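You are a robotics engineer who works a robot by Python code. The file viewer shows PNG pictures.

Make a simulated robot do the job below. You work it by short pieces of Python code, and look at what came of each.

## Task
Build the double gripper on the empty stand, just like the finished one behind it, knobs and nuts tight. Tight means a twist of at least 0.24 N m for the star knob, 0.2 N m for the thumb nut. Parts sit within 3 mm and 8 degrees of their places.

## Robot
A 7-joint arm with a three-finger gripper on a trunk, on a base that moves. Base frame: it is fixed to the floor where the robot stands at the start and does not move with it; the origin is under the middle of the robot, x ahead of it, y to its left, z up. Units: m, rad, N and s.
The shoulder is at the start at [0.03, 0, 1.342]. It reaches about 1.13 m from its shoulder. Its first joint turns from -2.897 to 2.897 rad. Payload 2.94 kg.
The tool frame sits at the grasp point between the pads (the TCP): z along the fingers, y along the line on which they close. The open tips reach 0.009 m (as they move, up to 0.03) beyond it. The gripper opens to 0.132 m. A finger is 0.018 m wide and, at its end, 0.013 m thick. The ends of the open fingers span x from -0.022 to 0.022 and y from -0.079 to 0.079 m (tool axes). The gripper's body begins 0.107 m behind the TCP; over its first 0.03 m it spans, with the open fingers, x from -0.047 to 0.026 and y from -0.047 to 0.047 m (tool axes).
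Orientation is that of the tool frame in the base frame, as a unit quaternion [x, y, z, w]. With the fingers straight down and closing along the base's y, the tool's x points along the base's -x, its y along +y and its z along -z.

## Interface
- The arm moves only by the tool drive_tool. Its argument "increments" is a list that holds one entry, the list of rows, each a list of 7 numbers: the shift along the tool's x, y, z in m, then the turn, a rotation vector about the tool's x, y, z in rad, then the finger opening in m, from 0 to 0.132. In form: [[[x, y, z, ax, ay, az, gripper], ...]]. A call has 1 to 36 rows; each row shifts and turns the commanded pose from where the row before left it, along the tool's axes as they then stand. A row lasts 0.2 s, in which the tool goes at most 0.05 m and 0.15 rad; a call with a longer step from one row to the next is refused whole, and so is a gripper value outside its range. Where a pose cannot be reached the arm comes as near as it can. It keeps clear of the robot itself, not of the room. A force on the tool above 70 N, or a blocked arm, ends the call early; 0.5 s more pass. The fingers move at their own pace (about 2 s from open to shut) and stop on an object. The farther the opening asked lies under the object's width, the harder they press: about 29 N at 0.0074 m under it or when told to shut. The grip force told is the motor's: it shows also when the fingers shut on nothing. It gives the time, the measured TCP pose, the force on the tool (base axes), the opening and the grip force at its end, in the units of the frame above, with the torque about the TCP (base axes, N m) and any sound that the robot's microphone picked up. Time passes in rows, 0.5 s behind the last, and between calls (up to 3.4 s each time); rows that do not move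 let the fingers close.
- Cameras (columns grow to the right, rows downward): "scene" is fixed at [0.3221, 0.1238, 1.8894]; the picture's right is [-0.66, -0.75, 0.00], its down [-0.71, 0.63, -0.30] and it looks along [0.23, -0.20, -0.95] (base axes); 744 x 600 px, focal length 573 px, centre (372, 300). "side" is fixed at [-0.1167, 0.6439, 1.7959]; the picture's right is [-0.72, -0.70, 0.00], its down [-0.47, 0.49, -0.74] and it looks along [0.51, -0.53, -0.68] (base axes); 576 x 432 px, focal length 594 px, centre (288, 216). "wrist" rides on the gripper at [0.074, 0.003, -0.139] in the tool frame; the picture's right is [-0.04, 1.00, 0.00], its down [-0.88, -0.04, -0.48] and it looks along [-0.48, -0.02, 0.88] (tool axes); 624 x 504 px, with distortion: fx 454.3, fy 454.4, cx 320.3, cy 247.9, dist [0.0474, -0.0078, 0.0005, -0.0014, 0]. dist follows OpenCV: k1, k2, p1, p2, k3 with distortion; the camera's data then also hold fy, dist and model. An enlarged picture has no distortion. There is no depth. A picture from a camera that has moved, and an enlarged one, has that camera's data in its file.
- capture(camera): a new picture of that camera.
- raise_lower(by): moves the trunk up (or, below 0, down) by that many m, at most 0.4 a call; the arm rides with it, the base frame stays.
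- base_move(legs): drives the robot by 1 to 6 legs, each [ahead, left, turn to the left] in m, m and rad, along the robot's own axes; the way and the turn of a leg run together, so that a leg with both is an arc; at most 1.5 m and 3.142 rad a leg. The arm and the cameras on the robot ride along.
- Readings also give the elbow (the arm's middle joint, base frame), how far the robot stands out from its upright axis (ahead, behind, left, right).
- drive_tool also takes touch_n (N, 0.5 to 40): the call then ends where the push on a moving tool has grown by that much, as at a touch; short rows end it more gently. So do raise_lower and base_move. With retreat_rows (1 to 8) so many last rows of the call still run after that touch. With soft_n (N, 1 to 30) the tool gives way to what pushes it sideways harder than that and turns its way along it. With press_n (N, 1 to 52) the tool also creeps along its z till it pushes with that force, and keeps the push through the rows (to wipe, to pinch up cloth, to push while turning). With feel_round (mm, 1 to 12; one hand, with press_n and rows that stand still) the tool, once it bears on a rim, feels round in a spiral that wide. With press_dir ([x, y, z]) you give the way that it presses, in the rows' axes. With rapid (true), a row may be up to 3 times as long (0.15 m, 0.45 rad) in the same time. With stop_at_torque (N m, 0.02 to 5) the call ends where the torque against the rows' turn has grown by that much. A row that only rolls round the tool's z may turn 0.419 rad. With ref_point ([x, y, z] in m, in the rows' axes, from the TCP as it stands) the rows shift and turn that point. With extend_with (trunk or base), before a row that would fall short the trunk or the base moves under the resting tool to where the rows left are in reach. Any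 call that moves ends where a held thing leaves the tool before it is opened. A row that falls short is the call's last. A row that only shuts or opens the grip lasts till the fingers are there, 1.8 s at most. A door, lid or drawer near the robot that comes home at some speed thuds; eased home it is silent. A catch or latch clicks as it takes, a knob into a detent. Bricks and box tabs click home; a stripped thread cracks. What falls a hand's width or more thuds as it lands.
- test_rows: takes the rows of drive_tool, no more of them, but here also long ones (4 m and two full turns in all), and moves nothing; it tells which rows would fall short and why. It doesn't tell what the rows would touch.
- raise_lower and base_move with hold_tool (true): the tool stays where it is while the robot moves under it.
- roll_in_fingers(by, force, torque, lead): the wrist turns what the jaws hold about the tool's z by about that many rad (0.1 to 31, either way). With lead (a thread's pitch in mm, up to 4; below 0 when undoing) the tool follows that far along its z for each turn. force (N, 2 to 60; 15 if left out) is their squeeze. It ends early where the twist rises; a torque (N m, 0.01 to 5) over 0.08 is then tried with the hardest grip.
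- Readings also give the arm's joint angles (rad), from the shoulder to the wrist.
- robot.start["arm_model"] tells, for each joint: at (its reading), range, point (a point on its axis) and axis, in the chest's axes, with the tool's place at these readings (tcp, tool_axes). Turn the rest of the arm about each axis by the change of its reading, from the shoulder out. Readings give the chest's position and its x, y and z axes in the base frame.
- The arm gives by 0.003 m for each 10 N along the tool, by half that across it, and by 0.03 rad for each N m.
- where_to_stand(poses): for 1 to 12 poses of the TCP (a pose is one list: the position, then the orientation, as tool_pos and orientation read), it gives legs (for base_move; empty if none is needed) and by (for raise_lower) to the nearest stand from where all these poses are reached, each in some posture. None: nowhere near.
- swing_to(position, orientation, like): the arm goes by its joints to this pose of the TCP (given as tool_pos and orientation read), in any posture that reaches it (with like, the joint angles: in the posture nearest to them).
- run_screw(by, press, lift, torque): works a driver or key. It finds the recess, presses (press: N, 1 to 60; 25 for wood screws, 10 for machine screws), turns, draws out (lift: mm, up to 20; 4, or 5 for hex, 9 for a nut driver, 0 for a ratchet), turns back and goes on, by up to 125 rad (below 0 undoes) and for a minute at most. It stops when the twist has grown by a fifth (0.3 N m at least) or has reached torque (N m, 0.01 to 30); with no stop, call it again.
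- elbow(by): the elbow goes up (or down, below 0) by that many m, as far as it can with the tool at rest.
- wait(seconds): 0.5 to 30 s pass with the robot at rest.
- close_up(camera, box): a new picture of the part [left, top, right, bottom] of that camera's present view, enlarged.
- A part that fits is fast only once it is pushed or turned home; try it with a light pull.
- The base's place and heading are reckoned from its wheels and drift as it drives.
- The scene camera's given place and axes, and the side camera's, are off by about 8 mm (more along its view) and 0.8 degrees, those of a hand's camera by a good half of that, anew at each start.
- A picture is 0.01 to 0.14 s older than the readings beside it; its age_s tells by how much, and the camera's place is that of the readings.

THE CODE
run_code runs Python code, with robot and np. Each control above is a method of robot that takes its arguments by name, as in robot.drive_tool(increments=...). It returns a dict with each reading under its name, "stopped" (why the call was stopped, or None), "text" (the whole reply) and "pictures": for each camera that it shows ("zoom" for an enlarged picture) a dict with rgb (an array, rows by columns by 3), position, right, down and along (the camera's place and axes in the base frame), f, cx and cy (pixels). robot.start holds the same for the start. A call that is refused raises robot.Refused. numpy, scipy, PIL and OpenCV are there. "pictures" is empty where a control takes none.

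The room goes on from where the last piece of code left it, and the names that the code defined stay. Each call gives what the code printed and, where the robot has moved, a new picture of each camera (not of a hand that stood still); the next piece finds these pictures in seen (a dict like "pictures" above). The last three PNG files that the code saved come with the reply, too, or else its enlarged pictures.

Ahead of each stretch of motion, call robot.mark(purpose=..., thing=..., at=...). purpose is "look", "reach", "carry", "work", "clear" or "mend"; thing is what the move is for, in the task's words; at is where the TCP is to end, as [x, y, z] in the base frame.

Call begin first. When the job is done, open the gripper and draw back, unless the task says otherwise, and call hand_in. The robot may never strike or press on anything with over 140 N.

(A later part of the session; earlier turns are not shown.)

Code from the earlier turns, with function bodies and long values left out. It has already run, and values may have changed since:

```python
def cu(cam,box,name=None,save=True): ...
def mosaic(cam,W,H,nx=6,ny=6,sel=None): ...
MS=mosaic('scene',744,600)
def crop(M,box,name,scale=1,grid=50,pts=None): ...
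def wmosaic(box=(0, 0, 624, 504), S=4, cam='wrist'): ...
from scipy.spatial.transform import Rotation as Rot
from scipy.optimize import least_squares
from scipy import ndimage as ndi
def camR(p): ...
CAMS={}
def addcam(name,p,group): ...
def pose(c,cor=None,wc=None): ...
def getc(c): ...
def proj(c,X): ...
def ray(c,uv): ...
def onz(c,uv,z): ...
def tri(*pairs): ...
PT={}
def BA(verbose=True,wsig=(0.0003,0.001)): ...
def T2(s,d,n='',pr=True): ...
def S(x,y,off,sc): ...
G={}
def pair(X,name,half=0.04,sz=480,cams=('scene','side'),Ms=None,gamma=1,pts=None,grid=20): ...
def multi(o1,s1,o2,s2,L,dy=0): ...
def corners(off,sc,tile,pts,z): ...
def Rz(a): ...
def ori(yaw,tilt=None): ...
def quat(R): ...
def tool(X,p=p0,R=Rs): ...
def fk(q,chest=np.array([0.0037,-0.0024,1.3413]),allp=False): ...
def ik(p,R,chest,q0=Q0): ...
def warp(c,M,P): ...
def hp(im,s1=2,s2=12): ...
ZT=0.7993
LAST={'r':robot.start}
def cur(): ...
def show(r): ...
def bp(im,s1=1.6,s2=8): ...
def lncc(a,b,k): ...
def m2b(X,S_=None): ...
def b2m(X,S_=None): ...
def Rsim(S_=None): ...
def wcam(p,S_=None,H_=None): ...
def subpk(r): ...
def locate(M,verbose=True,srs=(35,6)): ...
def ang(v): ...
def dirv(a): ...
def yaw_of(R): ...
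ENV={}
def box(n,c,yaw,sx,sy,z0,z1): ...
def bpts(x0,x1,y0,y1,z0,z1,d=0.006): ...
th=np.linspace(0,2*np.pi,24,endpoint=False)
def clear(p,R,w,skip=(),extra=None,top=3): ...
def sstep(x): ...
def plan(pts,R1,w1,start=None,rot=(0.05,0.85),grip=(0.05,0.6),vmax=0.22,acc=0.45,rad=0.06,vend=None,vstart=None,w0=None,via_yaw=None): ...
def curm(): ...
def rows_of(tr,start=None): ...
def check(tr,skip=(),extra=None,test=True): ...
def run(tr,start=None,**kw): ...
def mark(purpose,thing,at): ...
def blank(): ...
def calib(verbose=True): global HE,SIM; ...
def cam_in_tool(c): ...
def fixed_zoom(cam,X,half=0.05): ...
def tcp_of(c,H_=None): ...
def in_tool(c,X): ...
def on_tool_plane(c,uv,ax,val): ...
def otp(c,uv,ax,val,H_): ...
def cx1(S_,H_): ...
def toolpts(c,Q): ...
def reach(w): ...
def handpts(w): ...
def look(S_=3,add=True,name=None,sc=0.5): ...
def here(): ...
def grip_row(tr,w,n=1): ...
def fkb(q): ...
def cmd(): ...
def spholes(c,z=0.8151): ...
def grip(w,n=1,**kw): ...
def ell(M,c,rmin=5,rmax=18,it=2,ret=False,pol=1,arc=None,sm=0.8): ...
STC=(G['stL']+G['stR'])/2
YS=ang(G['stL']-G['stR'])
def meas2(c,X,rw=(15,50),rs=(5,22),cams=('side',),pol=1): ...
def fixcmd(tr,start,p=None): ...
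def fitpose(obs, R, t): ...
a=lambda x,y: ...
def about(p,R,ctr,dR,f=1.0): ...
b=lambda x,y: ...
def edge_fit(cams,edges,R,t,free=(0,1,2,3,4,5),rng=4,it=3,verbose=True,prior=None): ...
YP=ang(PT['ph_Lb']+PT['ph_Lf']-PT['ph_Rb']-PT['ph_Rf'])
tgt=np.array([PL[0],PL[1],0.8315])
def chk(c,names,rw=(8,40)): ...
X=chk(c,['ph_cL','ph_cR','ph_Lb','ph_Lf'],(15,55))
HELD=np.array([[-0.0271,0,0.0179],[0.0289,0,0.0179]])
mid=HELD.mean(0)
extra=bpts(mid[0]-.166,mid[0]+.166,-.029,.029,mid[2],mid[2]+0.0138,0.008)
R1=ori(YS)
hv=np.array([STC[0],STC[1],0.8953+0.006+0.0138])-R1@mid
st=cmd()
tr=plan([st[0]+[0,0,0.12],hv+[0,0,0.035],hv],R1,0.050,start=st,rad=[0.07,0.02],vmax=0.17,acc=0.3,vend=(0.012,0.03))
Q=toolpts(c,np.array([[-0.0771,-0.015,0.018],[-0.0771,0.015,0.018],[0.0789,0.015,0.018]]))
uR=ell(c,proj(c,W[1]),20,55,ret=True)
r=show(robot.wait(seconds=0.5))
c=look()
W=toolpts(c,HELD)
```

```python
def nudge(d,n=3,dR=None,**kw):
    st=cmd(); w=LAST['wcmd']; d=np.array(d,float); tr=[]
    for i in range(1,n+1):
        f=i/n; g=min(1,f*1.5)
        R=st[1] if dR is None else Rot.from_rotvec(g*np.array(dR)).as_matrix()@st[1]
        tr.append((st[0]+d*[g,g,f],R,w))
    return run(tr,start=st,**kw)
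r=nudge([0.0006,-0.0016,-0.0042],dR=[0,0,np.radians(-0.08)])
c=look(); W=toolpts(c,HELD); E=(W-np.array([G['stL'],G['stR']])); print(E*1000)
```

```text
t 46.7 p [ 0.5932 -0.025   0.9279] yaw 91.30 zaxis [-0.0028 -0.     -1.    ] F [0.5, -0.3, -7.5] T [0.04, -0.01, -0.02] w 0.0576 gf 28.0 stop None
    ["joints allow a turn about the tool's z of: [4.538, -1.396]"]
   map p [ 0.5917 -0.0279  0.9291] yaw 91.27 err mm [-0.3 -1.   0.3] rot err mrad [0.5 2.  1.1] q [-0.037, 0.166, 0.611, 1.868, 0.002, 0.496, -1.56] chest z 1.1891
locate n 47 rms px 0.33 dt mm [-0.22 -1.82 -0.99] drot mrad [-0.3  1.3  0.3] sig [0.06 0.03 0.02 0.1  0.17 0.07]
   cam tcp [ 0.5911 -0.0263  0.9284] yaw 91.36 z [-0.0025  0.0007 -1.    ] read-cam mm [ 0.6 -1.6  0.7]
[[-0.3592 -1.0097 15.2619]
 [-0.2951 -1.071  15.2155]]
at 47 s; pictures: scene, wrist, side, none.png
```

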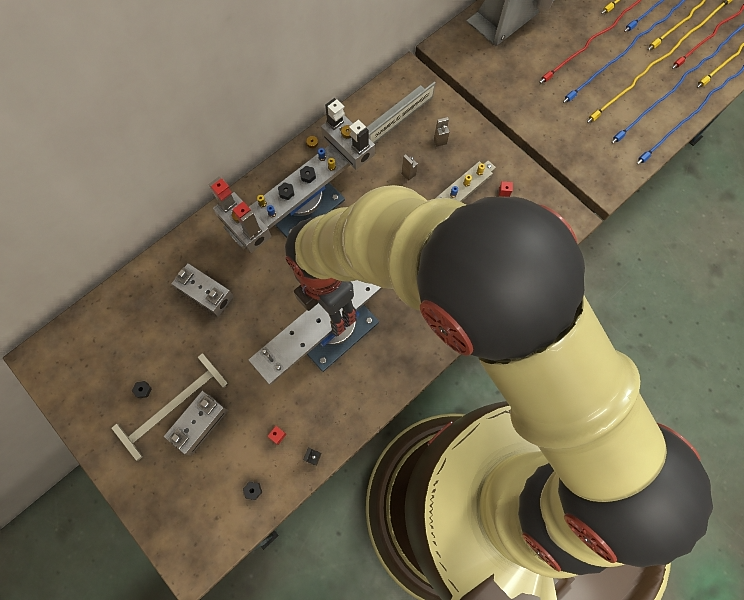

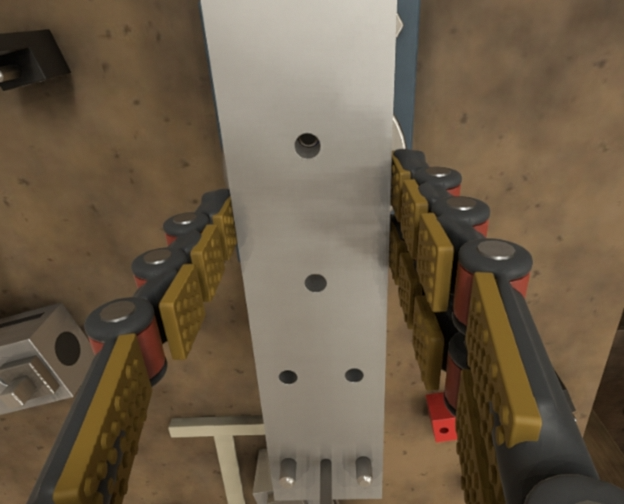

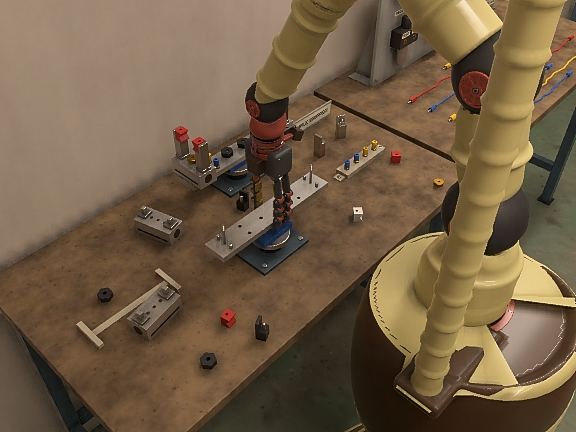

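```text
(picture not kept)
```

```python
def descend(dxy,depth,touch,slow=0.008,v=0.022,w=None,vs=0.01,lead=0.0012,**kw):
    st=cmd(); w=LAST['wcmd'] if w is None else w; d=np.array([dxy[0],dxy[1],0.0]); tr=[]
    if np.linalg.norm(d)>1e-4: tr+=[(st[0]+d*0.6-[0,0,lead*0.4],st[1],w),(st[0]+d-[0,0,lead],st[1],w)]; z=lead
    else: z=0
    while z<depth-1e-9:
        z=min(depth,z+0.2*(vs if (depth-z<slow or z<0.004) else v)); tr.append((st[0]+d-[0,0,z],st[1],w))
    r=run(tr,start=st,**({'touch_n':touch} if touch else {}),**kw); LAST['tr']=(tr,st); return r
r=descend([0.0003,0.0009],0.0335,12)
c=look(); W=toolpts(c,HELD); E=(W-np.array([G['stL'],G['stR']])); print(E*1000,W)
if r['stopped']: fixcmd(*LAST['tr'])
Q=toolpts(c,np.array([[-0.0771,-0.015,0.018],[-0.0771,0.015,0.018],[0.0789,0.015,0.018]]))
X2=meas2(c,Q[0],(12,45),cams=('side','scene')); X3=meas2(c,Q[1],(12,45),cams=('side','scene'))
```

```text
t 49.1 p [ 0.5934 -0.0227  0.9097] yaw 91.30 zaxis [-0.0043  0.0014 -1.    ] F [-1.9, -2.0, -3.7] T [-0.01, 0.03, -0.03] w 0.0576 gf 28.3 stop stopped in row 10: the force on the tool changed by as much as was asked; the commanded pose now lies on the row's line, as far along as the tool got
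    ["joints allow a turn about the tool's z of: [4.538, -1.396]", "stopped in row 10: the force on the tool changed by as much as was asked; the commanded pose now lies on the row's line, as far along as the tool got"]
   map p [ 0.5919 -0.0256  0.9109] yaw 91.27 err mm [-0.4  0.4 15.6] rot err mrad [1.9 3.5 1.1] q [-0.04, 0.197, 0.627, 1.85, 0.003, 0.466, -1.56] chest z 1.1896
locate n 39 rms px 0.35 dt mm [0.55 0.22 0.38] drot mrad [1.6 3.  0.2] sig [0.07 0.04 0.03 0.14 0.2  0.08]
   cam tcp [ 0.5921 -0.0248  0.9108] yaw 91.34 z [-0.0056  0.0014 -1.    ] read-cam mm [-0.2 -0.8  0.1]
[[ 0.5772  0.5435 -2.2899]
 [ 0.6187  0.4818 -2.3792]] [[ 0.5914  0.0023  0.893 ]
 [ 0.5927 -0.0536  0.8929]]
   cmd now [ 0.5923 -0.026   0.9108]
   meas [0.6053 0.0524 0.8932] ok [1. 1. 1.] res [np.float64(0.27), np.float64(0.11), np.float64(0.09)]
   meas [0.5754 0.0518 0.8933] ok [1. 1. 1.] res [np.float64(0.21), np.float64(0.09), np.float64(0.09)]
at 49 s; pictures: scene, wrist, side, none.png
```

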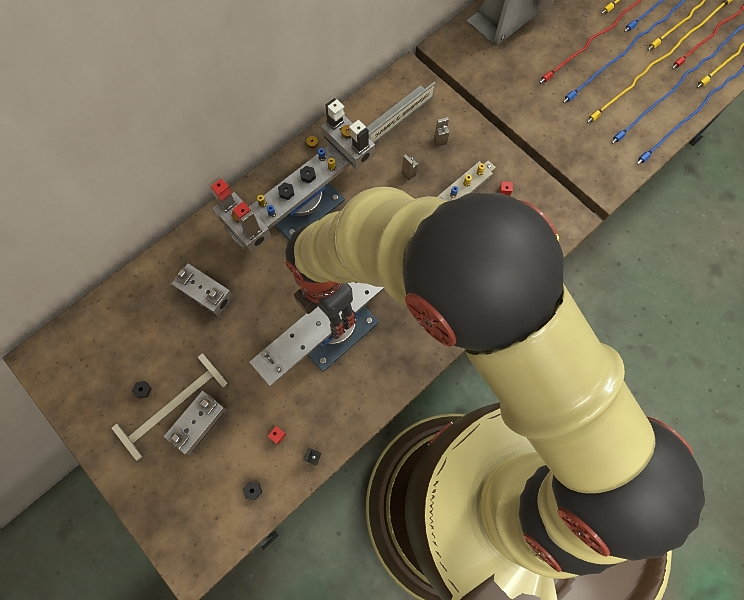

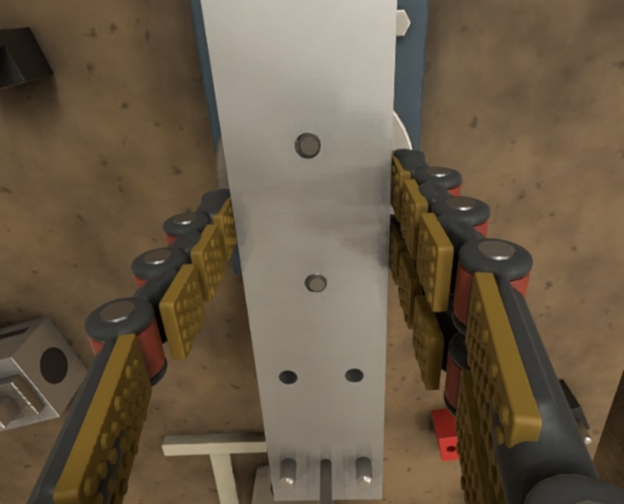

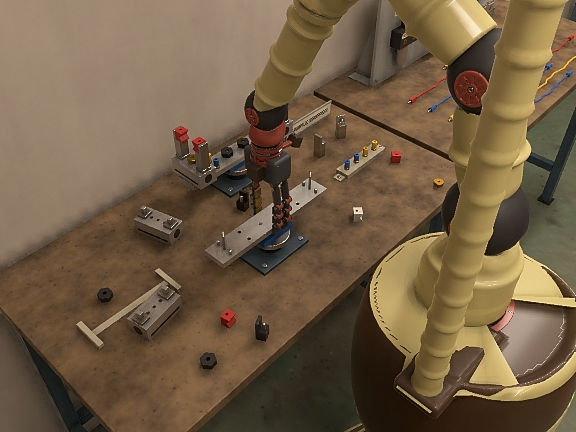

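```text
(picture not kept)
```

```python
r=descend([-0.0009,-0.0007],0.0175,12,lead=0.0004)
c=look(); W=toolpts(c,HELD); E=(W-np.array([G['stL'],G['stR']])); print(E*1000,W)
if r['stopped']: fixcmd(*LAST['tr'])
Q=toolpts(c,np.array([[-0.0771,-0.015,0.018],[-0.0771,0.015,0.018],[0.0789,0.015,0.018]]))
X2=meas2(c,Q[0],(12,45),cams=('side','scene')); X3=meas2(c,Q[1],(12,45),cams=('side','scene'))
```

```text
t 51.1 p [ 0.5934 -0.0238  0.8952] yaw 91.46 zaxis [-0.0014 -0.0014 -1.    ] F [0.4, 1.0, 0.8] T [-0.25, 0.02, -0.03] w 0.0576 gf 27.9 stop None
    ["joints allow a turn about the tool's z of: [4.538, -1.396]"]
   map p [ 0.5919 -0.0267  0.8964] yaw 91.44 err mm [ 0.5 -0.   3.1] rot err mrad [-0.9  0.6  3.9] q [-0.037, 0.218, 0.642, 1.843, 0.005, 0.435, -1.566] chest z 1.1887
locate n 32 rms px 0.33 dt mm [ 0.14  0.79 -0.1 ] drot mrad [ 0.5 -0.1 -1.2] sig [0.07 0.04 0.03 0.15 0.2  0.09]
   cam tcp [ 0.5913 -0.0259  0.8967] yaw 91.40 z [-0.0006  0.0009 -1.    ] read-cam mm [ 0.6 -0.8 -0.2]
[[ -0.1588  -0.5636 -16.487 ]
 [ -0.0546  -0.6238 -16.541 ]] [[ 0.5906  0.0012  0.8788]
 [ 0.592  -0.0547  0.8788]]
   meas [0.6045 0.0514 0.8791] ok [1. 1. 1.] res [np.float64(0.18), np.float64(0.1), np.float64(0.04)]
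   meas [0.5746 0.0506 0.879 ] ok [1. 1. 1.] res [np.float64(0.16), np.float64(0.08), np.float64(0.01)]
at 51 s; pictures: scene, wrist, side, none.png
```

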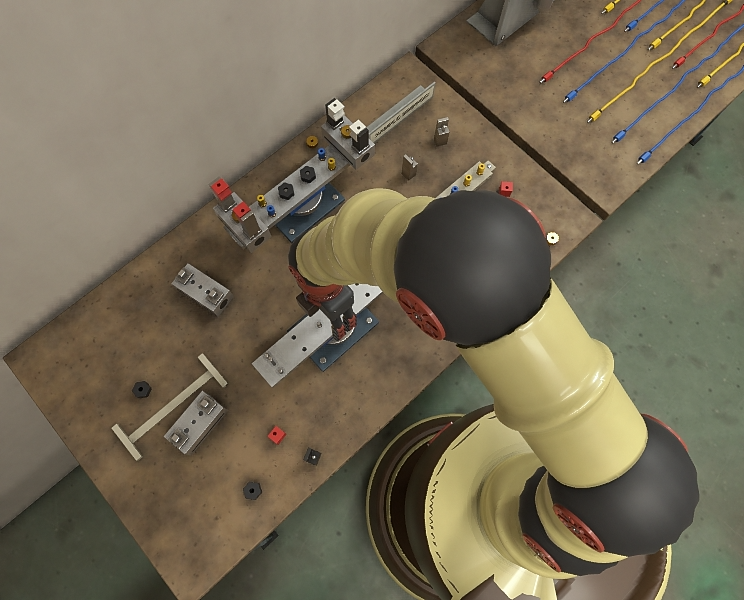

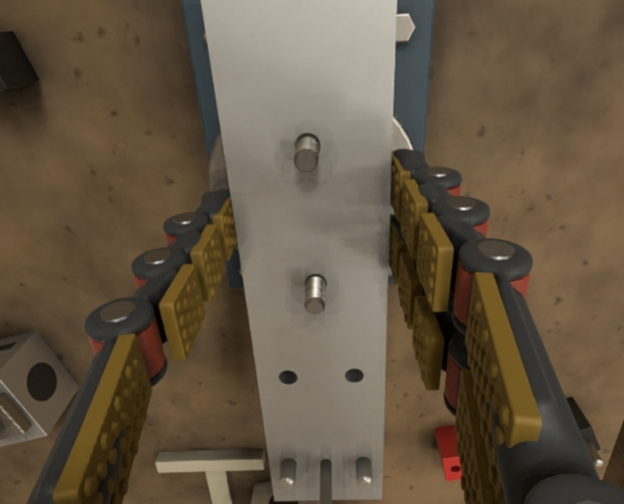

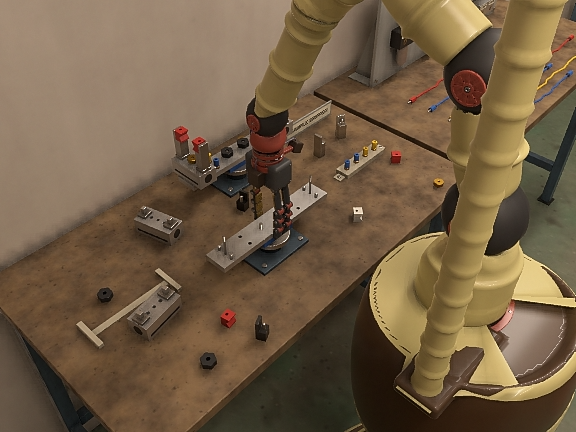

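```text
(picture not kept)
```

```python
def lobes(M,X,n=6,r=(0.012,0.019)):
    th=np.radians(np.arange(0,360,3)); rs=np.arange(r[0],r[1],0.0001)
    P=X+np.stack([np.outer(np.cos(th),rs),np.outer(np.sin(th),rs),np.zeros((len(th),len(rs)))],-1)
    U=proj(M,P)-0.5; V=ndi.map_coordinates(ndi.gaussian_filter(M['rgb'].astype(float).sum(-1),0.8),[U[...,1],U[...,0]],order=1)
    Gd=np.abs(np.gradient(V,axis=1)); Gd/=Gd.max(1,keepdims=True); best=[]
    for a in np.arange(0,60,1):
        rr=0.0153+0.001*np.cos(n*(th-np.radians(a))); best.append((Gd[np.arange(len(th)),np.round((rr-r[0])/0.0001).astype(int)].mean(),a))
    return max(best)
MSc=dict(CAMS['scene'],rgb=MS['rgb']); print(lobes(MSc,PT['k1']),lobes(MSc,PT['k2']))
PC=np.array([0.5913,-0.0268,0.879]); box('plate',PC,91.4,0.331,0.058,0.8652,0.879)
for n,sg in(('plate_sL',1),('plate_sR',-1)): box(n,PC+sg*0.1358*dirv(91.4),91.4,0.008,0.046,0.879,0.933)
st=cmd(); tgt=np.array([*PT['k2'][:2],ZT+0.006+0.0297]); hv=tgt+[0,0,0.032]; yk=99.8
tr0=[(st[0]+[0,0,0.002],st[1],0.069)]; st2=tr0[0][:2]
tr=plan([st2[0]+[0,0,0.085],hv+[0,0,0.075],hv],ori(yk),0.044,start=st2,w0=0.069,rot=(0.2,0.7),grip=(0.25,0.7),rad=[0.04,0.05],vmax=0.2)
check(tr,skip=('plate','spacer'))
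mark('clear','plate',st[0]); r=run([(st[0],st[1],0.069)]+tr0,start=st)
mark('reach','star knob',tgt); r=run(tr,start=st2)
c=look(); chk(c,['k2'],(15,45)); print((here()[0]-cmd()[0])*1000)
```

```text
(np.float64(0.8272325032135515), np.int64(58)) (np.float64(0.5975147187082672), np.int64(40))
rows 15 clear [(0.3, 'plate_sL', 6), (19.3, 'k2', 14), (25.3, 'flange', 0), (30.5, 'studs', 0), (37.7, 'table', 14)]
  test: every row is in reach
t 53.1 p [ 0.593  -0.0242  0.8953] yaw 91.30 zaxis [-0.0057 -0.0001 -1.    ] F [0.3, 0.2, 0.4] T [0.0, -0.02, 0.01] w 0.0698 gf 0.0 stop None
    ["joints allow a turn about the tool's z of: [4.538, -1.396]"]
   map p [ 0.5915 -0.0271  0.8965] yaw 91.27 err mm [ 0.1 -0.4  1.2] rot err mrad [0.5 4.9 1.1] q [-0.038, 0.222, 0.642, 1.84, 0.0, 0.436, -1.559] chest z 1.1875
t 56.4 p [0.4513 0.2841 0.8639] yaw 99.66 zaxis [ 0.002  -0.0069 -1.    ] F [0.6, 0.9, 0.4] T [0.0, -0.03, -0.01] w 0.0438 gf 0.0 stop None
    ["joints allow a turn about the tool's z of: [3.84, -1.92]"]
   map p [0.4501 0.2809 0.8652] yaw 99.63 err mm [ 0.4  0.3 -1.8] rot err mrad [-6.4 -2.8 -2.9] q [-0.799, 0.255, 0.686, 1.824, -0.012, 0.377, -0.934] chest z 1.1882
locate n 36 rms px 0.34 dt mm [ 0.93 -0.33  1.56] drot mrad [-1.3  3.3 -0.2] sig [0.06 0.06 0.06 0.27 0.22 0.11]
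   cam tcp [0.4494 0.2812 0.8671] yaw 99.77 z [-0.0017 -0.0071 -1.    ] read-cam mm [ 0.8 -0.3 -1.9]
   k2 [ 0.07 -0.1 ] tool [ 0.0005 -0.0004  0.0491] ok 0.82 a 31.4
[-0.31    0.6437  0.1242]
at 56 s; pictures: scene, wrist, side, none.png
```

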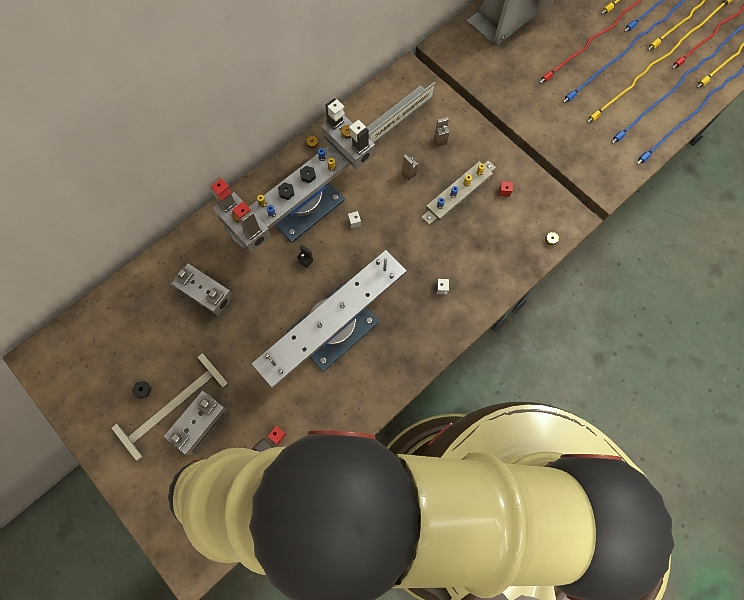

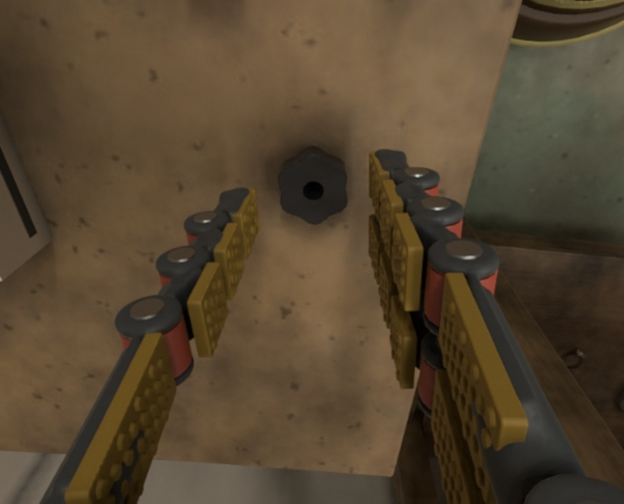

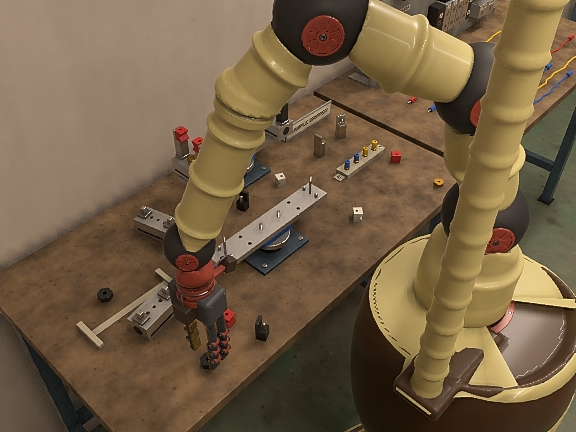

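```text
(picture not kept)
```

```python
def check(tr,skip=(),extra=None,test=True,need=4,allow=(),start=None):
    best={}; prev=None
    for i,(p,R,w) in enumerate(tr):
        for pp in ([p] if prev is None else [prev+(p-prev)*f for f in((0.33,0.67,1) if np.linalg.norm(p-prev)>0.012 else (1,))]):
            for d,n in clear(pp,R,w,skip,extra):
                if n not in best or d<best[n][0]: best[n]=(d,i)
        prev=p
    L_=sorted([(d,n,i) for n,(d,i) in best.items()]); print('rows',len(tr),'clear',L_[:5])
    assert all(d>=need or n in allow for d,n,i in L_),'too close'
    if test:
        t=robot.test_rows(increments=[rows_of(tr,start or cmd())[:36]])['text']; assert 'every row is in reach' in t,t
def fixedpt(X,rs=(5,22),pol=1,cams=('scene','side')):
    prs=[];oks=[]
    for cn in cams:
        z_=fixed_zoom(cn,X); u=ell(z_,proj(z_,X),*rs,ret=True,pol=pol); prs.append((z_,u[0])); oks.append(u[3])
    Y=tri(*prs); print('   fixed',Y,'ok',np.round(oks,2),'res',np.abs(proj(prs[0][0],Y)-prs[0][1]).max().round(2)); return Y
def platept(u,v,z=0): return PC+u*dirv(YPL)+v*dirv(YPL-90)+[0,0,z]
YPL=91.4
def plate_update(which=((1,1),(1,-1),(-1,1),(-1,-1))):
    global PC,YPL
    Hs=np.array([fixedpt(platept(0.0778*a,0.015*b)) for a,b in which]); Mq=np.array([[0.0778*a,0.015*b] for a,b in which])
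    s=least_squares(lambda p:(np.array([p[:2]+u*dirv(p[2])[:2]+v*dirv(p[2]-90)[:2] for u,v in Mq])-Hs[:,:2]).ravel(),[*PC[:2],YPL],x_scale=[1e-3,1e-3,1])
    PC=np.array([*s.x[:2],Hs[:,2].mean()]); YPL=s.x[2]; print('plate',PC,YPL,'res',np.abs(s.fun).max())
plate_update()
for n,sg in(('L',1),('R',-1)):
    box('plate_s'+n,platept(sg*0.1358,0),YPL,0.007,0.007,0.879,0.934); box('plate_d'+n,platept(sg*0.1358,0),YPL,0.008,0.046,0.879,0.892)
st=cmd(); tr=plan([tgt+[0,-0.0003,0]],ori(yk),0.040,start=st,vmax=0.06,acc=0.2,grip=(0,0.3)); check(tr,allow=('k2',),test=False)
r=run(tr,start=st)
c=look(add=False); X=chk(c,['k2'],(15,50))[0]; assert np.linalg.norm(X-PT['k2'])<0.002
r=grip(0.0255)
c=look(add=False); X=chk(c,['k2'],(15,50))[0]; HELD=in_tool(c,X)
```

```text
fixed [0.6043 0.0515 0.879 ] ok [1. 1.] res 0.03
   fixed [0.5744 0.0508 0.879 ] ok [1. 1.] res 0.01
   fixed [ 0.6079 -0.1041  0.879 ] ok [1. 1.] res 0.01
   fixed [ 0.578  -0.1048  0.879 ] ok [1. 1.] res 0.03
plate [ 0.5912 -0.0266  0.879 ] 91.32376813124644 res 4.9104307385729185e-05
rows 5 clear [(1.6, 'k2', 2), (5.7, 'table', 4), (75.3, 'blackB', 3)]
t 57.8 p [0.451  0.2838 0.8328] yaw 99.65 zaxis [-0.0008 -0.0072 -1.    ] F [0.8, 0.5, -0.6] T [-0.04, 0.0, 0.03] w 0.0399 gf 0.0 stop None
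    ["joints allow a turn about the tool's z of: [3.84, -1.92]"]
   map p [0.4498 0.2806 0.8342] yaw 99.63 err mm [ 0.2  0.3 -0.8] rot err mrad [-6.7  0.  -2.9] q [-0.796, 0.314, 0.716, 1.791, -0.012, 0.323, -0.935] chest z 1.1882
locate n 28 rms px 0.40 dt mm [ 0.51 -0.58 -1.31] drot mrad [0.2 1.3 0.6] sig [0.08 0.06 0.08 0.38 0.34 0.17]
   cam tcp [0.4495 0.2806 0.8347] yaw 99.80 z [-0.0015 -0.007  -1.    ] read-cam mm [ 0.4  0.  -0.5]
   k2 [ 0.08 -0.08] tool [ 0.     -0.0003  0.0167] ok 0.85 a 35.6
t 59.2 p [0.4509 0.2835 0.8332] yaw 99.66 zaxis [ 0.0031 -0.0026 -1.    ] F [-0.2, -0.2, 1.0] T [-0.01, 0.02, -0.03] w 0.0318 gf 19.3 stop None
    ['mean force: [-0.04, -0.23, 0.13]', "joints allow a turn about the tool's z of: [3.84, -1.92]"]
   map p [0.4497 0.2803 0.8346] yaw 99.63 err mm [ 0.1  0.  -0.4] rot err mrad [-2.1 -3.9 -2.9] q [-0.796, 0.311, 0.717, 1.794, -0.012, 0.318, -0.935] chest z 1.1882
locate n 31 rms px 0.36 dt mm [-0.37 -1.65  0.99] drot mrad [ 0.4 -0.3  0.5] sig [0.06 0.05 0.06 0.29 0.23 0.14]
   cam tcp [0.4495 0.2801 0.8349] yaw 99.82 z [ 0.0022 -0.0017 -1.    ] read-cam mm [ 0.3  0.2 -0.3]
   k2 [-0.68 -0.81] tool [0.0002 0.0006 0.0168] ok 0.81 a 35.4
at 59 s; pictures: scene, wrist, side, none.png
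```

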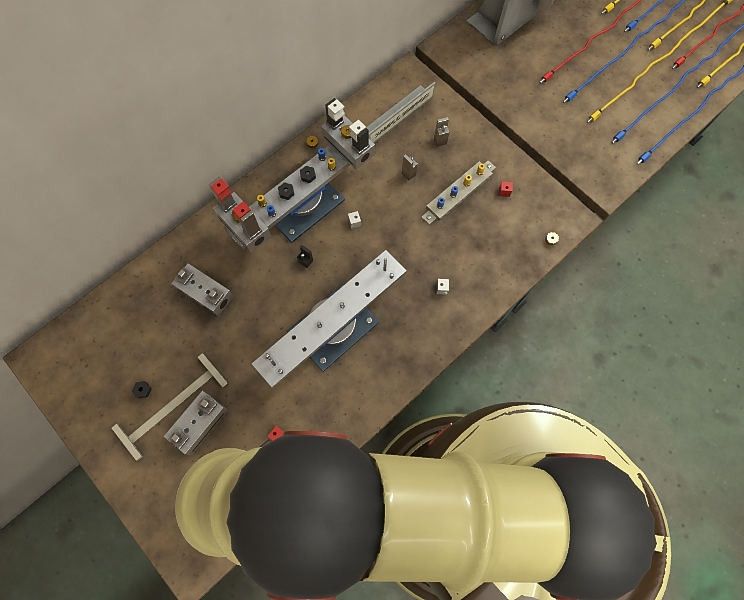

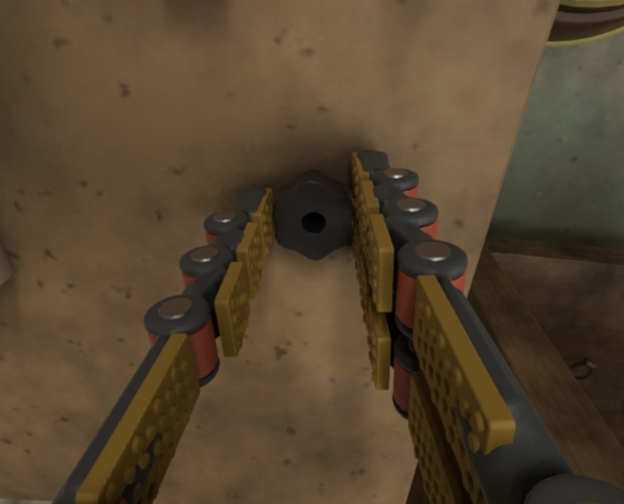

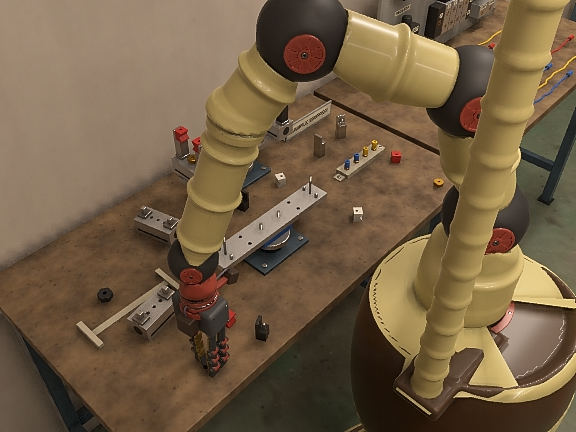

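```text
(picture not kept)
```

```python
ENV.pop('k2'); KH=0.0188
def cylpts(c,r_,z0,z1): return np.vstack([np.c_[c[0]+r_*np.cos(th),c[1]+r_*np.sin(th),np.full(24,z)] for z in np.linspace(z0,z1,4)]+[[c[0],c[1],z1]])
extra=cylpts(HELD,0.0163,HELD[2],HELD[2]+KH)
OFF=np.array([-0.0006,0.0005,0.0])  # typical actual-minus-commanded
R1=ori(yk); hv=G['stR']+[0,0,0.005+KH]-R1@HELD-OFF
st=cmd()
tr=plan([st[0]+[0,0,0.135],hv+[0,0,0.045],hv],R1,0.0255,start=st,rad=[0.08,0.028],vmax=0.2,vend=(0.012,0.035))
check(tr,extra=extra,allow=('table',))
mark('carry','star knob',hv-[0,0,0.008])
r=run(tr,start=st)
c=look(); W=toolpts(c,HELD); print((W-G['stR'])*1000,(here()[0]-cmd()[0])*1000)
u=ell(c,proj(c,W),15,50,ret=True); print(u,(onz(c,u[0],W[2])-G['stR'])*1000)
```

```text
rows 17 clear [(5.3, 'studs', 16), (8.5, 'table', 0), (21.3, 'plate', 16), (31.4, 'plate_sL', 9), (35.1, 'spacer', 16)]
t 62.9 p [ 0.5952 -0.0511  0.9344] yaw 99.82 zaxis [-0.0013 -0.0015 -1.    ] F [0.2, 0.2, 0.2] T [0.01, 0.02, 0.0] w 0.0318 gf 17.5 stop None
    ["joints allow a turn about the tool's z of: [4.712, -1.222]"]
   map p [ 0.5937 -0.054   0.9356] yaw 99.79 err mm [ 0.5  0.3 -0.4] rot err mrad [-1.   0.5 -0.1] q [0.019, 0.148, 0.62, 1.854, -0.003, 0.518, -1.763] chest z 1.1886
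locate n 68 rms px 0.38 dt mm [-1.19  0.07  0.97] drot mrad [1.2 2.9 0.1] sig [0.06 0.04 0.03 0.13 0.16 0.07]
   cam tcp [ 0.5926 -0.0529  0.9361] yaw 99.88 z [-0.0041 -0.0019 -1.    ] read-cam mm [ 1.  -1.1 -0.5]
[-0.0164  0.9346 23.9932] [-0.5493  1.4677  0.1705]
(array([940.8642, 668.0001]), np.float64(37.370335959919274), np.float64(31.635705733779197), np.float64(0.6666666666666666)) [-0.0306  0.9503 23.9932]
at 63 s; pictures: scene, wrist, side, none.png
```

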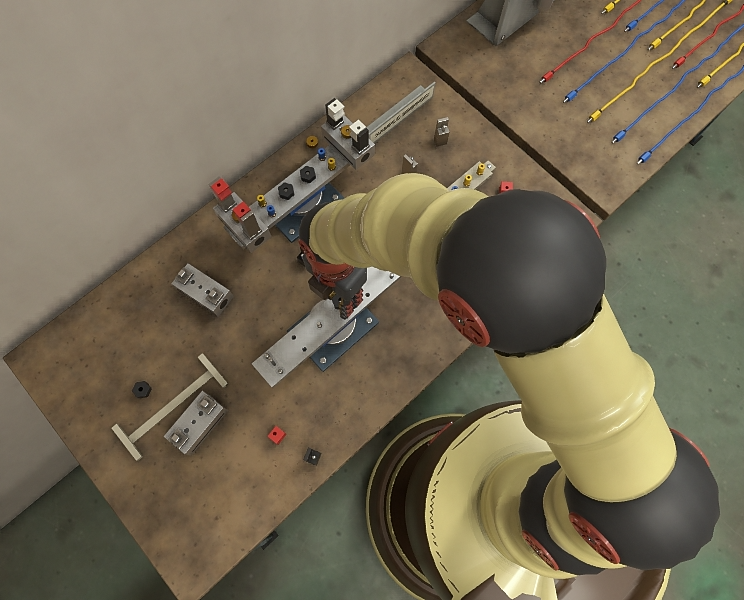

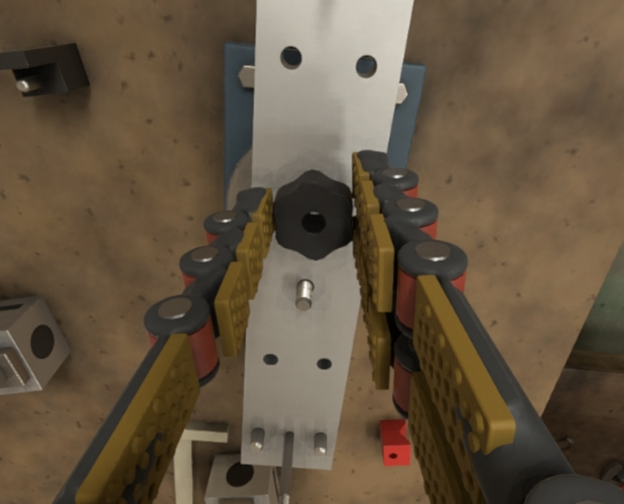

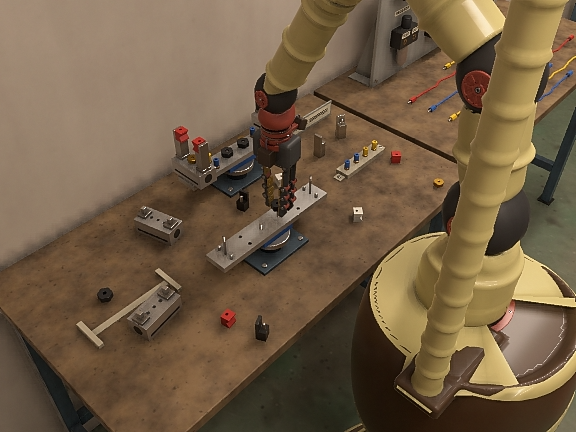

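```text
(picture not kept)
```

```python
r=descend([-0.0002,-0.0007],0.020,4,v=0.012,lead=0.002)
c=look(); W=toolpts(c,HELD); print((W-G['stR'])*1000,'bottom below stud top',(G['stR'][2]-W[2]+KH)*1000)
if r['stopped']: fixcmd(*LAST['tr'])
u=ell(c,proj(c,W),15,50,ret=True); print(u,(onz(c,u[0],W[2])-G['stR'])*1000)
```

```text
t 65.5 p [ 0.5953 -0.0519  0.9181] yaw 99.82 zaxis [-0.0013 -0.0015 -1.    ] F [-0.7, 0.0, -2.3] T [0.0, 0.02, -0.03] w 0.0318 gf 17.9 stop stopped in row 10: the force on the tool changed by as much as was asked; the commanded pose now lies on the row's line, as far along as the tool got
    ["joints allow a turn about the tool's z of: [4.712, -1.222]", "stopped in row 10: the force on the tool changed by as much as was asked; the commanded pose now lies on the row's line, as far along as the tool got"]
   map p [ 0.5938 -0.0548  0.9193] yaw 99.79 err mm [0.8 0.3 3.4] rot err mrad [-1.   0.5 -0.1] q [0.023, 0.173, 0.637, 1.843, -0.002, 0.487, -1.765] chest z 1.1886
locate n 52 rms px 0.33 dt mm [ 0.32 -0.35  0.03] drot mrad [1.5 1.4 1.1] sig [0.05 0.04 0.03 0.14 0.16 0.07]
   cam tcp [ 0.5928 -0.0539  0.9196] yaw 99.82 z [-0.0035 -0.001  -1.    ] read-cam mm [ 1.  -0.9 -0.3]
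[ 0.1693 -0.1133  7.4413] bottom below stud top 11.358713608036826
   cmd now [ 0.593  -0.055   0.9196]
(array([941.7016, 667.9998]), np.float64(37.34302217206714), np.float64(31.81478461162901), np.float64(0.7222222222222222)) [ 0.052  -0.111   7.4413]
at 65 s; pictures: scene, wrist, side, none.png
```

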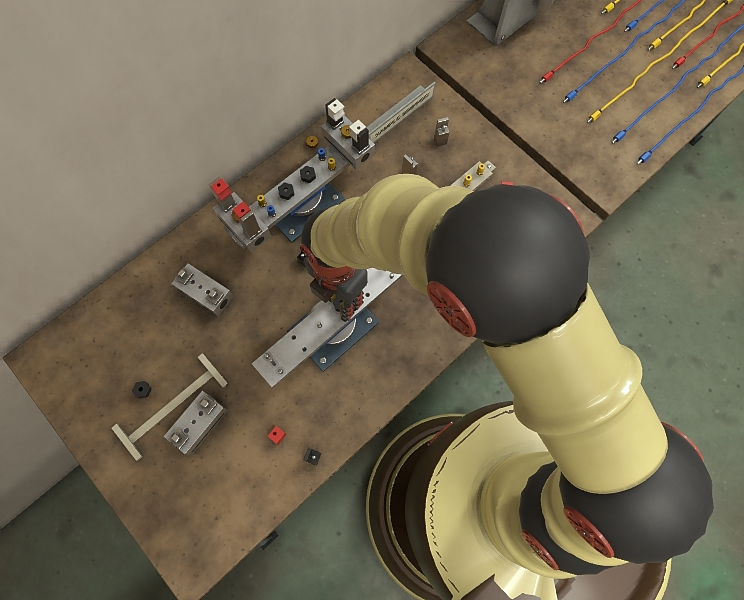

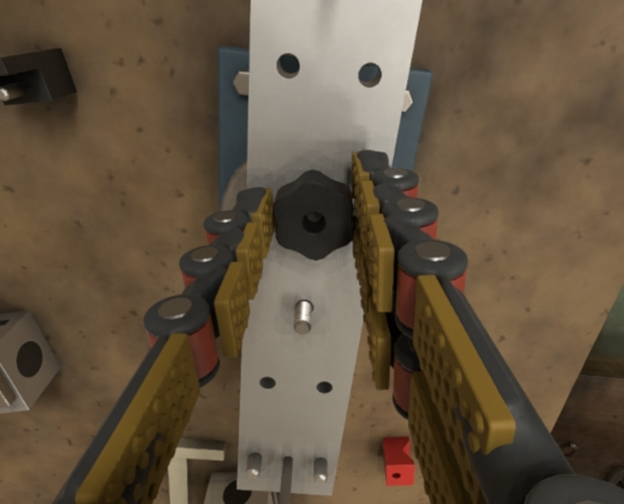

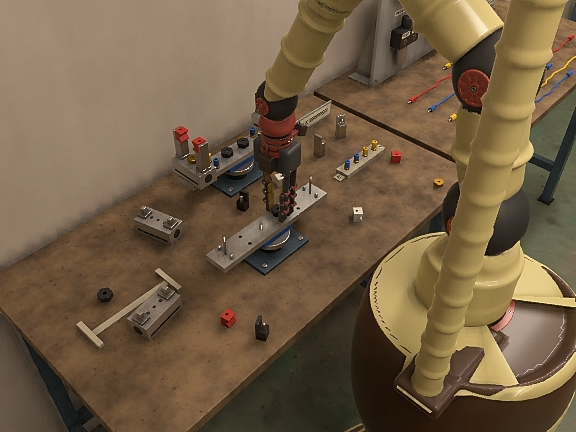

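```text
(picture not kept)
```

```python
mark('work','star knob',cmd()[0]-[0,0,0.005])
r=show(robot.roll_in_fingers(by=7.0,force=15,torque=0.35,lead=1.5)); print(r['joint angles'])
c=look(name='s1')
zs=fixed_zoom('side',G['stR']); crop(zs,[100,50,476,380],'s2',2,50);
```

```text
t 84.3 p [ 0.5928 -0.0532  0.9172] yaw -121.59 zaxis [-0.0017 -0.001  -1.    ] F [-0.2, -0.1, -0.5] T [0.01, 0.05, 0.02] w 0.0481 gf 0.1 stop None
    ['mean force: [-0.16, 0.02, -0.43]', 'fingers rolled: 6.999', 'strokes: 3']
[0.024, 0.161, 0.66, 1.834, 0.002, 0.485, 2.093]
locate n 41 rms px 0.38 dt mm [0.84 0.96 1.12] drot mrad [-1.5  1.7 -0.1] sig [0.1  0.05 0.04 0.16 0.31 0.11]
   cam tcp [ 0.5908 -0.0544  0.918 ] yaw -121.51 z [-0.0018 -0.0002 -1.    ] read-cam mm [ 0.4 -1.7  0.4]
at 84 s; pictures: scene, wrist, side, s1.png, s2.png
```

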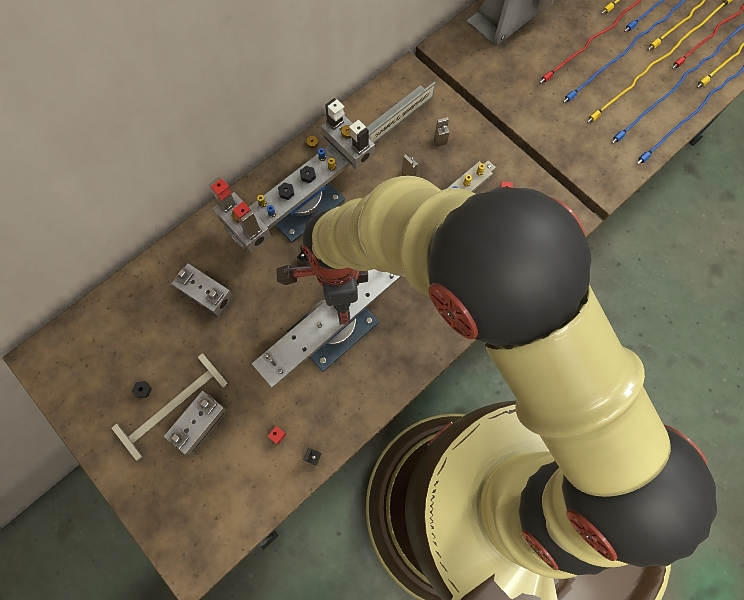

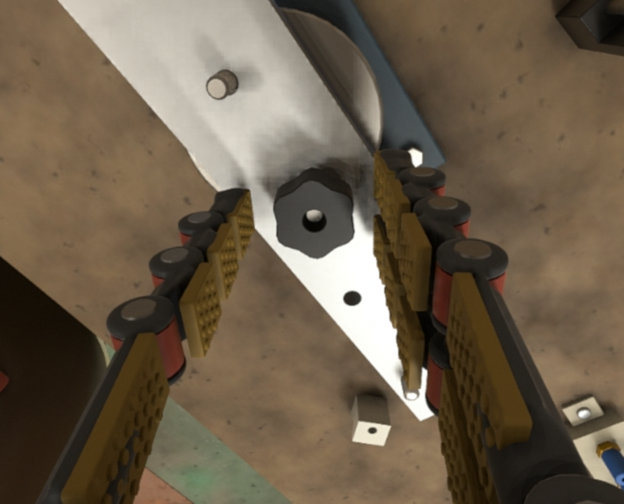

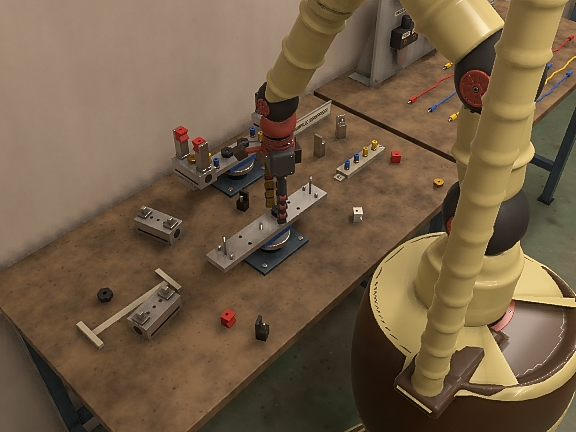

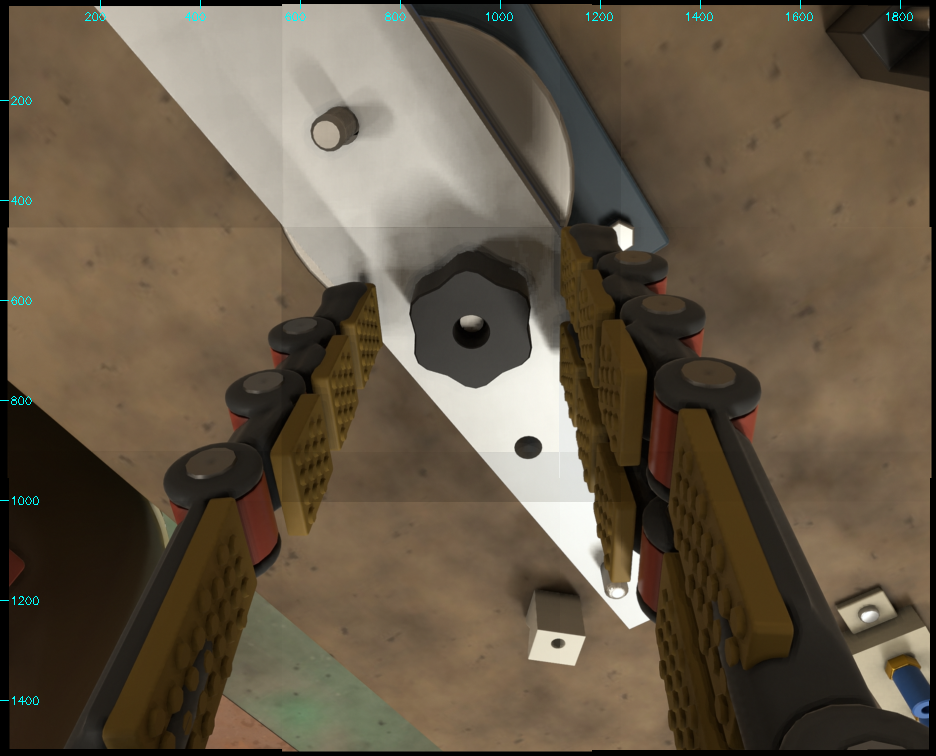

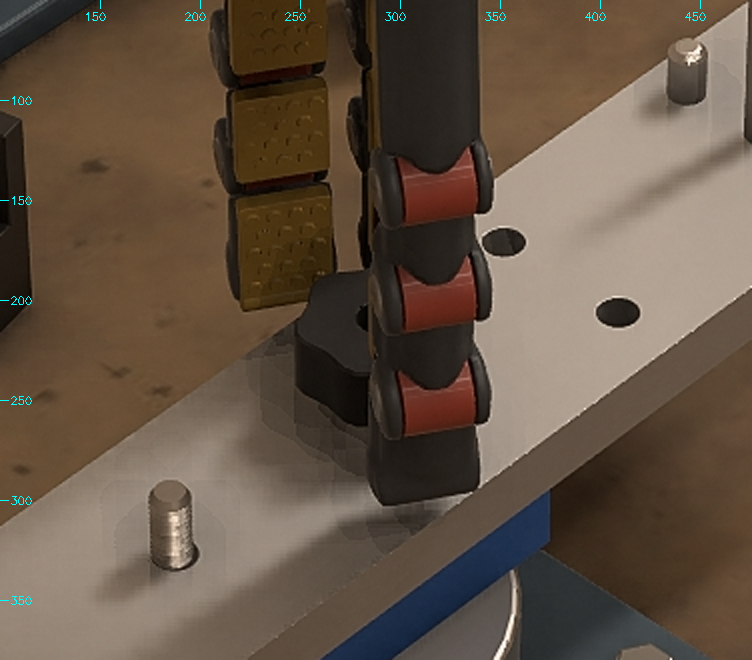

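```python
def on_axis(c,uv,A):
    t,d=ray(c,uv); s=((A[:2]-t[:2])@d[:2])/(d[:2]@d[:2]); X=t+s*d; return X
def circ_fit(c,X,rad,rng=0.0012,arc=(0,360),pol=0,free_r=False,chan=None,it=3):
    """horizontal circle of known height; returns centre (x,y) on that plane"""
    im=ndi.gaussian_filter(c['rgb'].astype(float),(0.8,0.8,0)); X=np.array(X,float); tt=np.radians(np.linspace(*arc,90,endpoint=False)); D=np.c_[np.cos(tt),np.sin(tt),0*tt]
    for k in range(it):
        rs=rad+np.arange(-rng,rng,0.00004); U=proj(c,X+D[:,None]*rs[None,:,None])-0.5
        V=np.stack([ndi.map_coordinates(im[...,ch],[U[...,1],U[...,0]],order=1) for ch in range(3)],-1)
        Gd=np.linalg.norm(np.gradient(V,axis=1),axis=-1) if pol==0 else pol*np.gradient(V.sum(-1),axis=1)
        P=X[:2]+D[:,:2]*rs[Gd.argmax(1)][:,None]
        s=least_squares(lambda p:(np.linalg.norm(P-p[:2],axis=1)-(p[2] if free_r else rad))*1e4,[*X[:2],rad],loss='cauchy',f_scale=0.7,x_scale=1e-3)
        X[:2]=s.x[:2]; rad=s.x[2] if free_r else rad; rng=max(rng*0.6,0.0005)
    return X,rad,np.mean(np.abs(s.fun)<1.5)
X,rad,ok=circ_fit(c,[*G['stR'][:2],0.9005],0.0047,free_r=True); print(X,rad,ok); Y=on_axis(c,proj(c,X),G['stR']); print('knob top',Y,'was',W[2],'sank',(W[2]-Y[2])*1000,'per turn',(W[2]-Y[2])*1000/7*2*np.pi,'left',(Y[2]-KH-0.879)*1000)
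calib()
```

```text
[ 0.5917 -0.0545  0.9005] 0.004650694163315736 0.9666666666666667
knob top [ 0.592  -0.0541  0.9017] was 0.9027426012298135 sank 1.0153027436864415 per turn 0.9113336116385387 left 3.927298486127051
SIM [ 1.46  2.85 -1.6  -0.38  0.09  0.11  1.22] HE [  4.92   0.82   2.91   4.85 -12.06  -4.66]
sig [0.19 0.21 0.61 0.47 0.53 0.58 0.52 0.14 0.32 0.53 0.51 0.52 0.7 ]
[[ 0.9  0.7  0.2  0.3  1.6 -2. ]
 [ 0.4  1.7  1.2  0.6 -0.5 -0.1]
 [-0.4 -0.4 -0.2 -1.2 -2.3  0. ]
 [-0.  -0.9  0.3 -0.1  0.9  1.4]
 [-0.9  0.1 -1.3  1.6 -2.5  0.4]
 [ 1.4 -0.2 -0.8 -0.8 -2.   0.1]
 [-0.1  0.2  0.2 -1.2 -0.5 -0.9]
 [-0.6 -0.7 -0.9  0.9 -0.8  0.3]]
at 84 s; pictures: none, as the robot has not moved
```

```python
p,R=tcp_of(c); LAST['cmd']=(p-OFF,ori(yaw_of(R))); LAST['wcmd']=0.048
def rollsteps(a,mx=0.41):
    A=abs(a)
    if A<1e-6: return []
    if A<=mx*0.6: return [a]
    n=max(2,int(np.ceil(A/mx+0.9))); w=np.ones(n); w[0]=w[-1]=0.55
    return list(a*w/w.sum())
def rolltr(st,a,w,lead=0.0,d=None,w0=None,steps=None):
    p,R=st; tr=[]; s=0; stp=steps or rollsteps(a)
    for k in stp:
        s+=k; f=s/a
        tr.append((p+R[:,2]*lead*s/(2*np.pi)+(0 if d is None else np.array(d)*f),R@Rz(s),w if w0 is None else w0+(w-w0)*min(1,f*2)))
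    return tr
def q7(): return LAST['r']['joint angles'][6]
def resync_roll(tr,st):
    # after a torque stop: take the commanded roll from the measured one
    p,R=curm(); P=[st]+[(a,b) for a,b,_ in tr]
    y=yaw_of(R); R1=Rz(np.radians(y-yaw_of(tr[-1][1])))@tr[-1][1]
    return R1
st=cmd(); dxy=G['stR']-p; dxy[2]=0; print(dxy)
tr=rolltr(st,-2.75-q7(),0.040,d=dxy+[0,0,0.0003],w0=0.048); tr+=[(tr[-1][0],tr[-1][1],0.0283)]
tr+=rolltr(tr[-1][:2],5.5,0.0283,lead=0.00125)
check(tr,skip=('studs',),allow=('plate',),test=True)
try:
    r=run(tr,start=st,stop_at_torque=0.15)
except robot.Refused as e: print('refused',e)
c=look()
def ktop(c,A,z,rad=0.0047):
    X,rd,ok=circ_fit(c,[*A[:2],z],rad,free_r=True); Y=on_axis(c,proj(c,X),A); print('   top z %.4f'%Y[2],'side miss',((Y-A)[:2]*1000).round(2),'ok %.2f r %.2f'%(ok,rd*1000),'tool',in_tool(c,Y)); return Y[2]
zk=ktop(c,G['stR'],0.9006)
```

```text
[0.0013 0.0004 0.    ]
rows 29 clear [(8.6, 'plate', 27), (22.4, 'spacer', 27), (37.6, 'flange', 27)]
t 91.3 p [ 0.5941 -0.0514  0.9152] yaw -159.02 zaxis [ 0.  0. -1.] F [-0.7, 0.2, -0.2] T [0.11, 0.02, 0.01] w 0.0322 gf 10.9 stop None
    ["joints allow a turn about the tool's z of: [0.175, -5.76]"]
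   map p [ 0.5926 -0.0542  0.9167] yaw -159.03 err mm [-0.   0.4 -0.5] rot err mrad [ 0.4 -0.1  2.1] q [0.023, 0.155, 0.675, 1.822, 0.005, 0.487, 2.747] chest z 1.1886
locate n 23 rms px 0.55 dt mm [ 0.01 -0.02  0.06] drot mrad [ 1.   0.  14.9] sig [0.26 0.28 0.15 0.81 0.95 0.33]
   cam tcp [ 0.5919 -0.0532  0.9169] yaw -158.16 z [-0.0004  0.0036 -1.    ] read-cam mm [ 0.7 -1.  -0.2]
   top z 0.9003 side miss [-0.05  0.19] ok 0.92 r 4.62 tool [-0.0002  0.0008  0.0167]
at 91 s; pictures: scene, wrist, side, none.png
```

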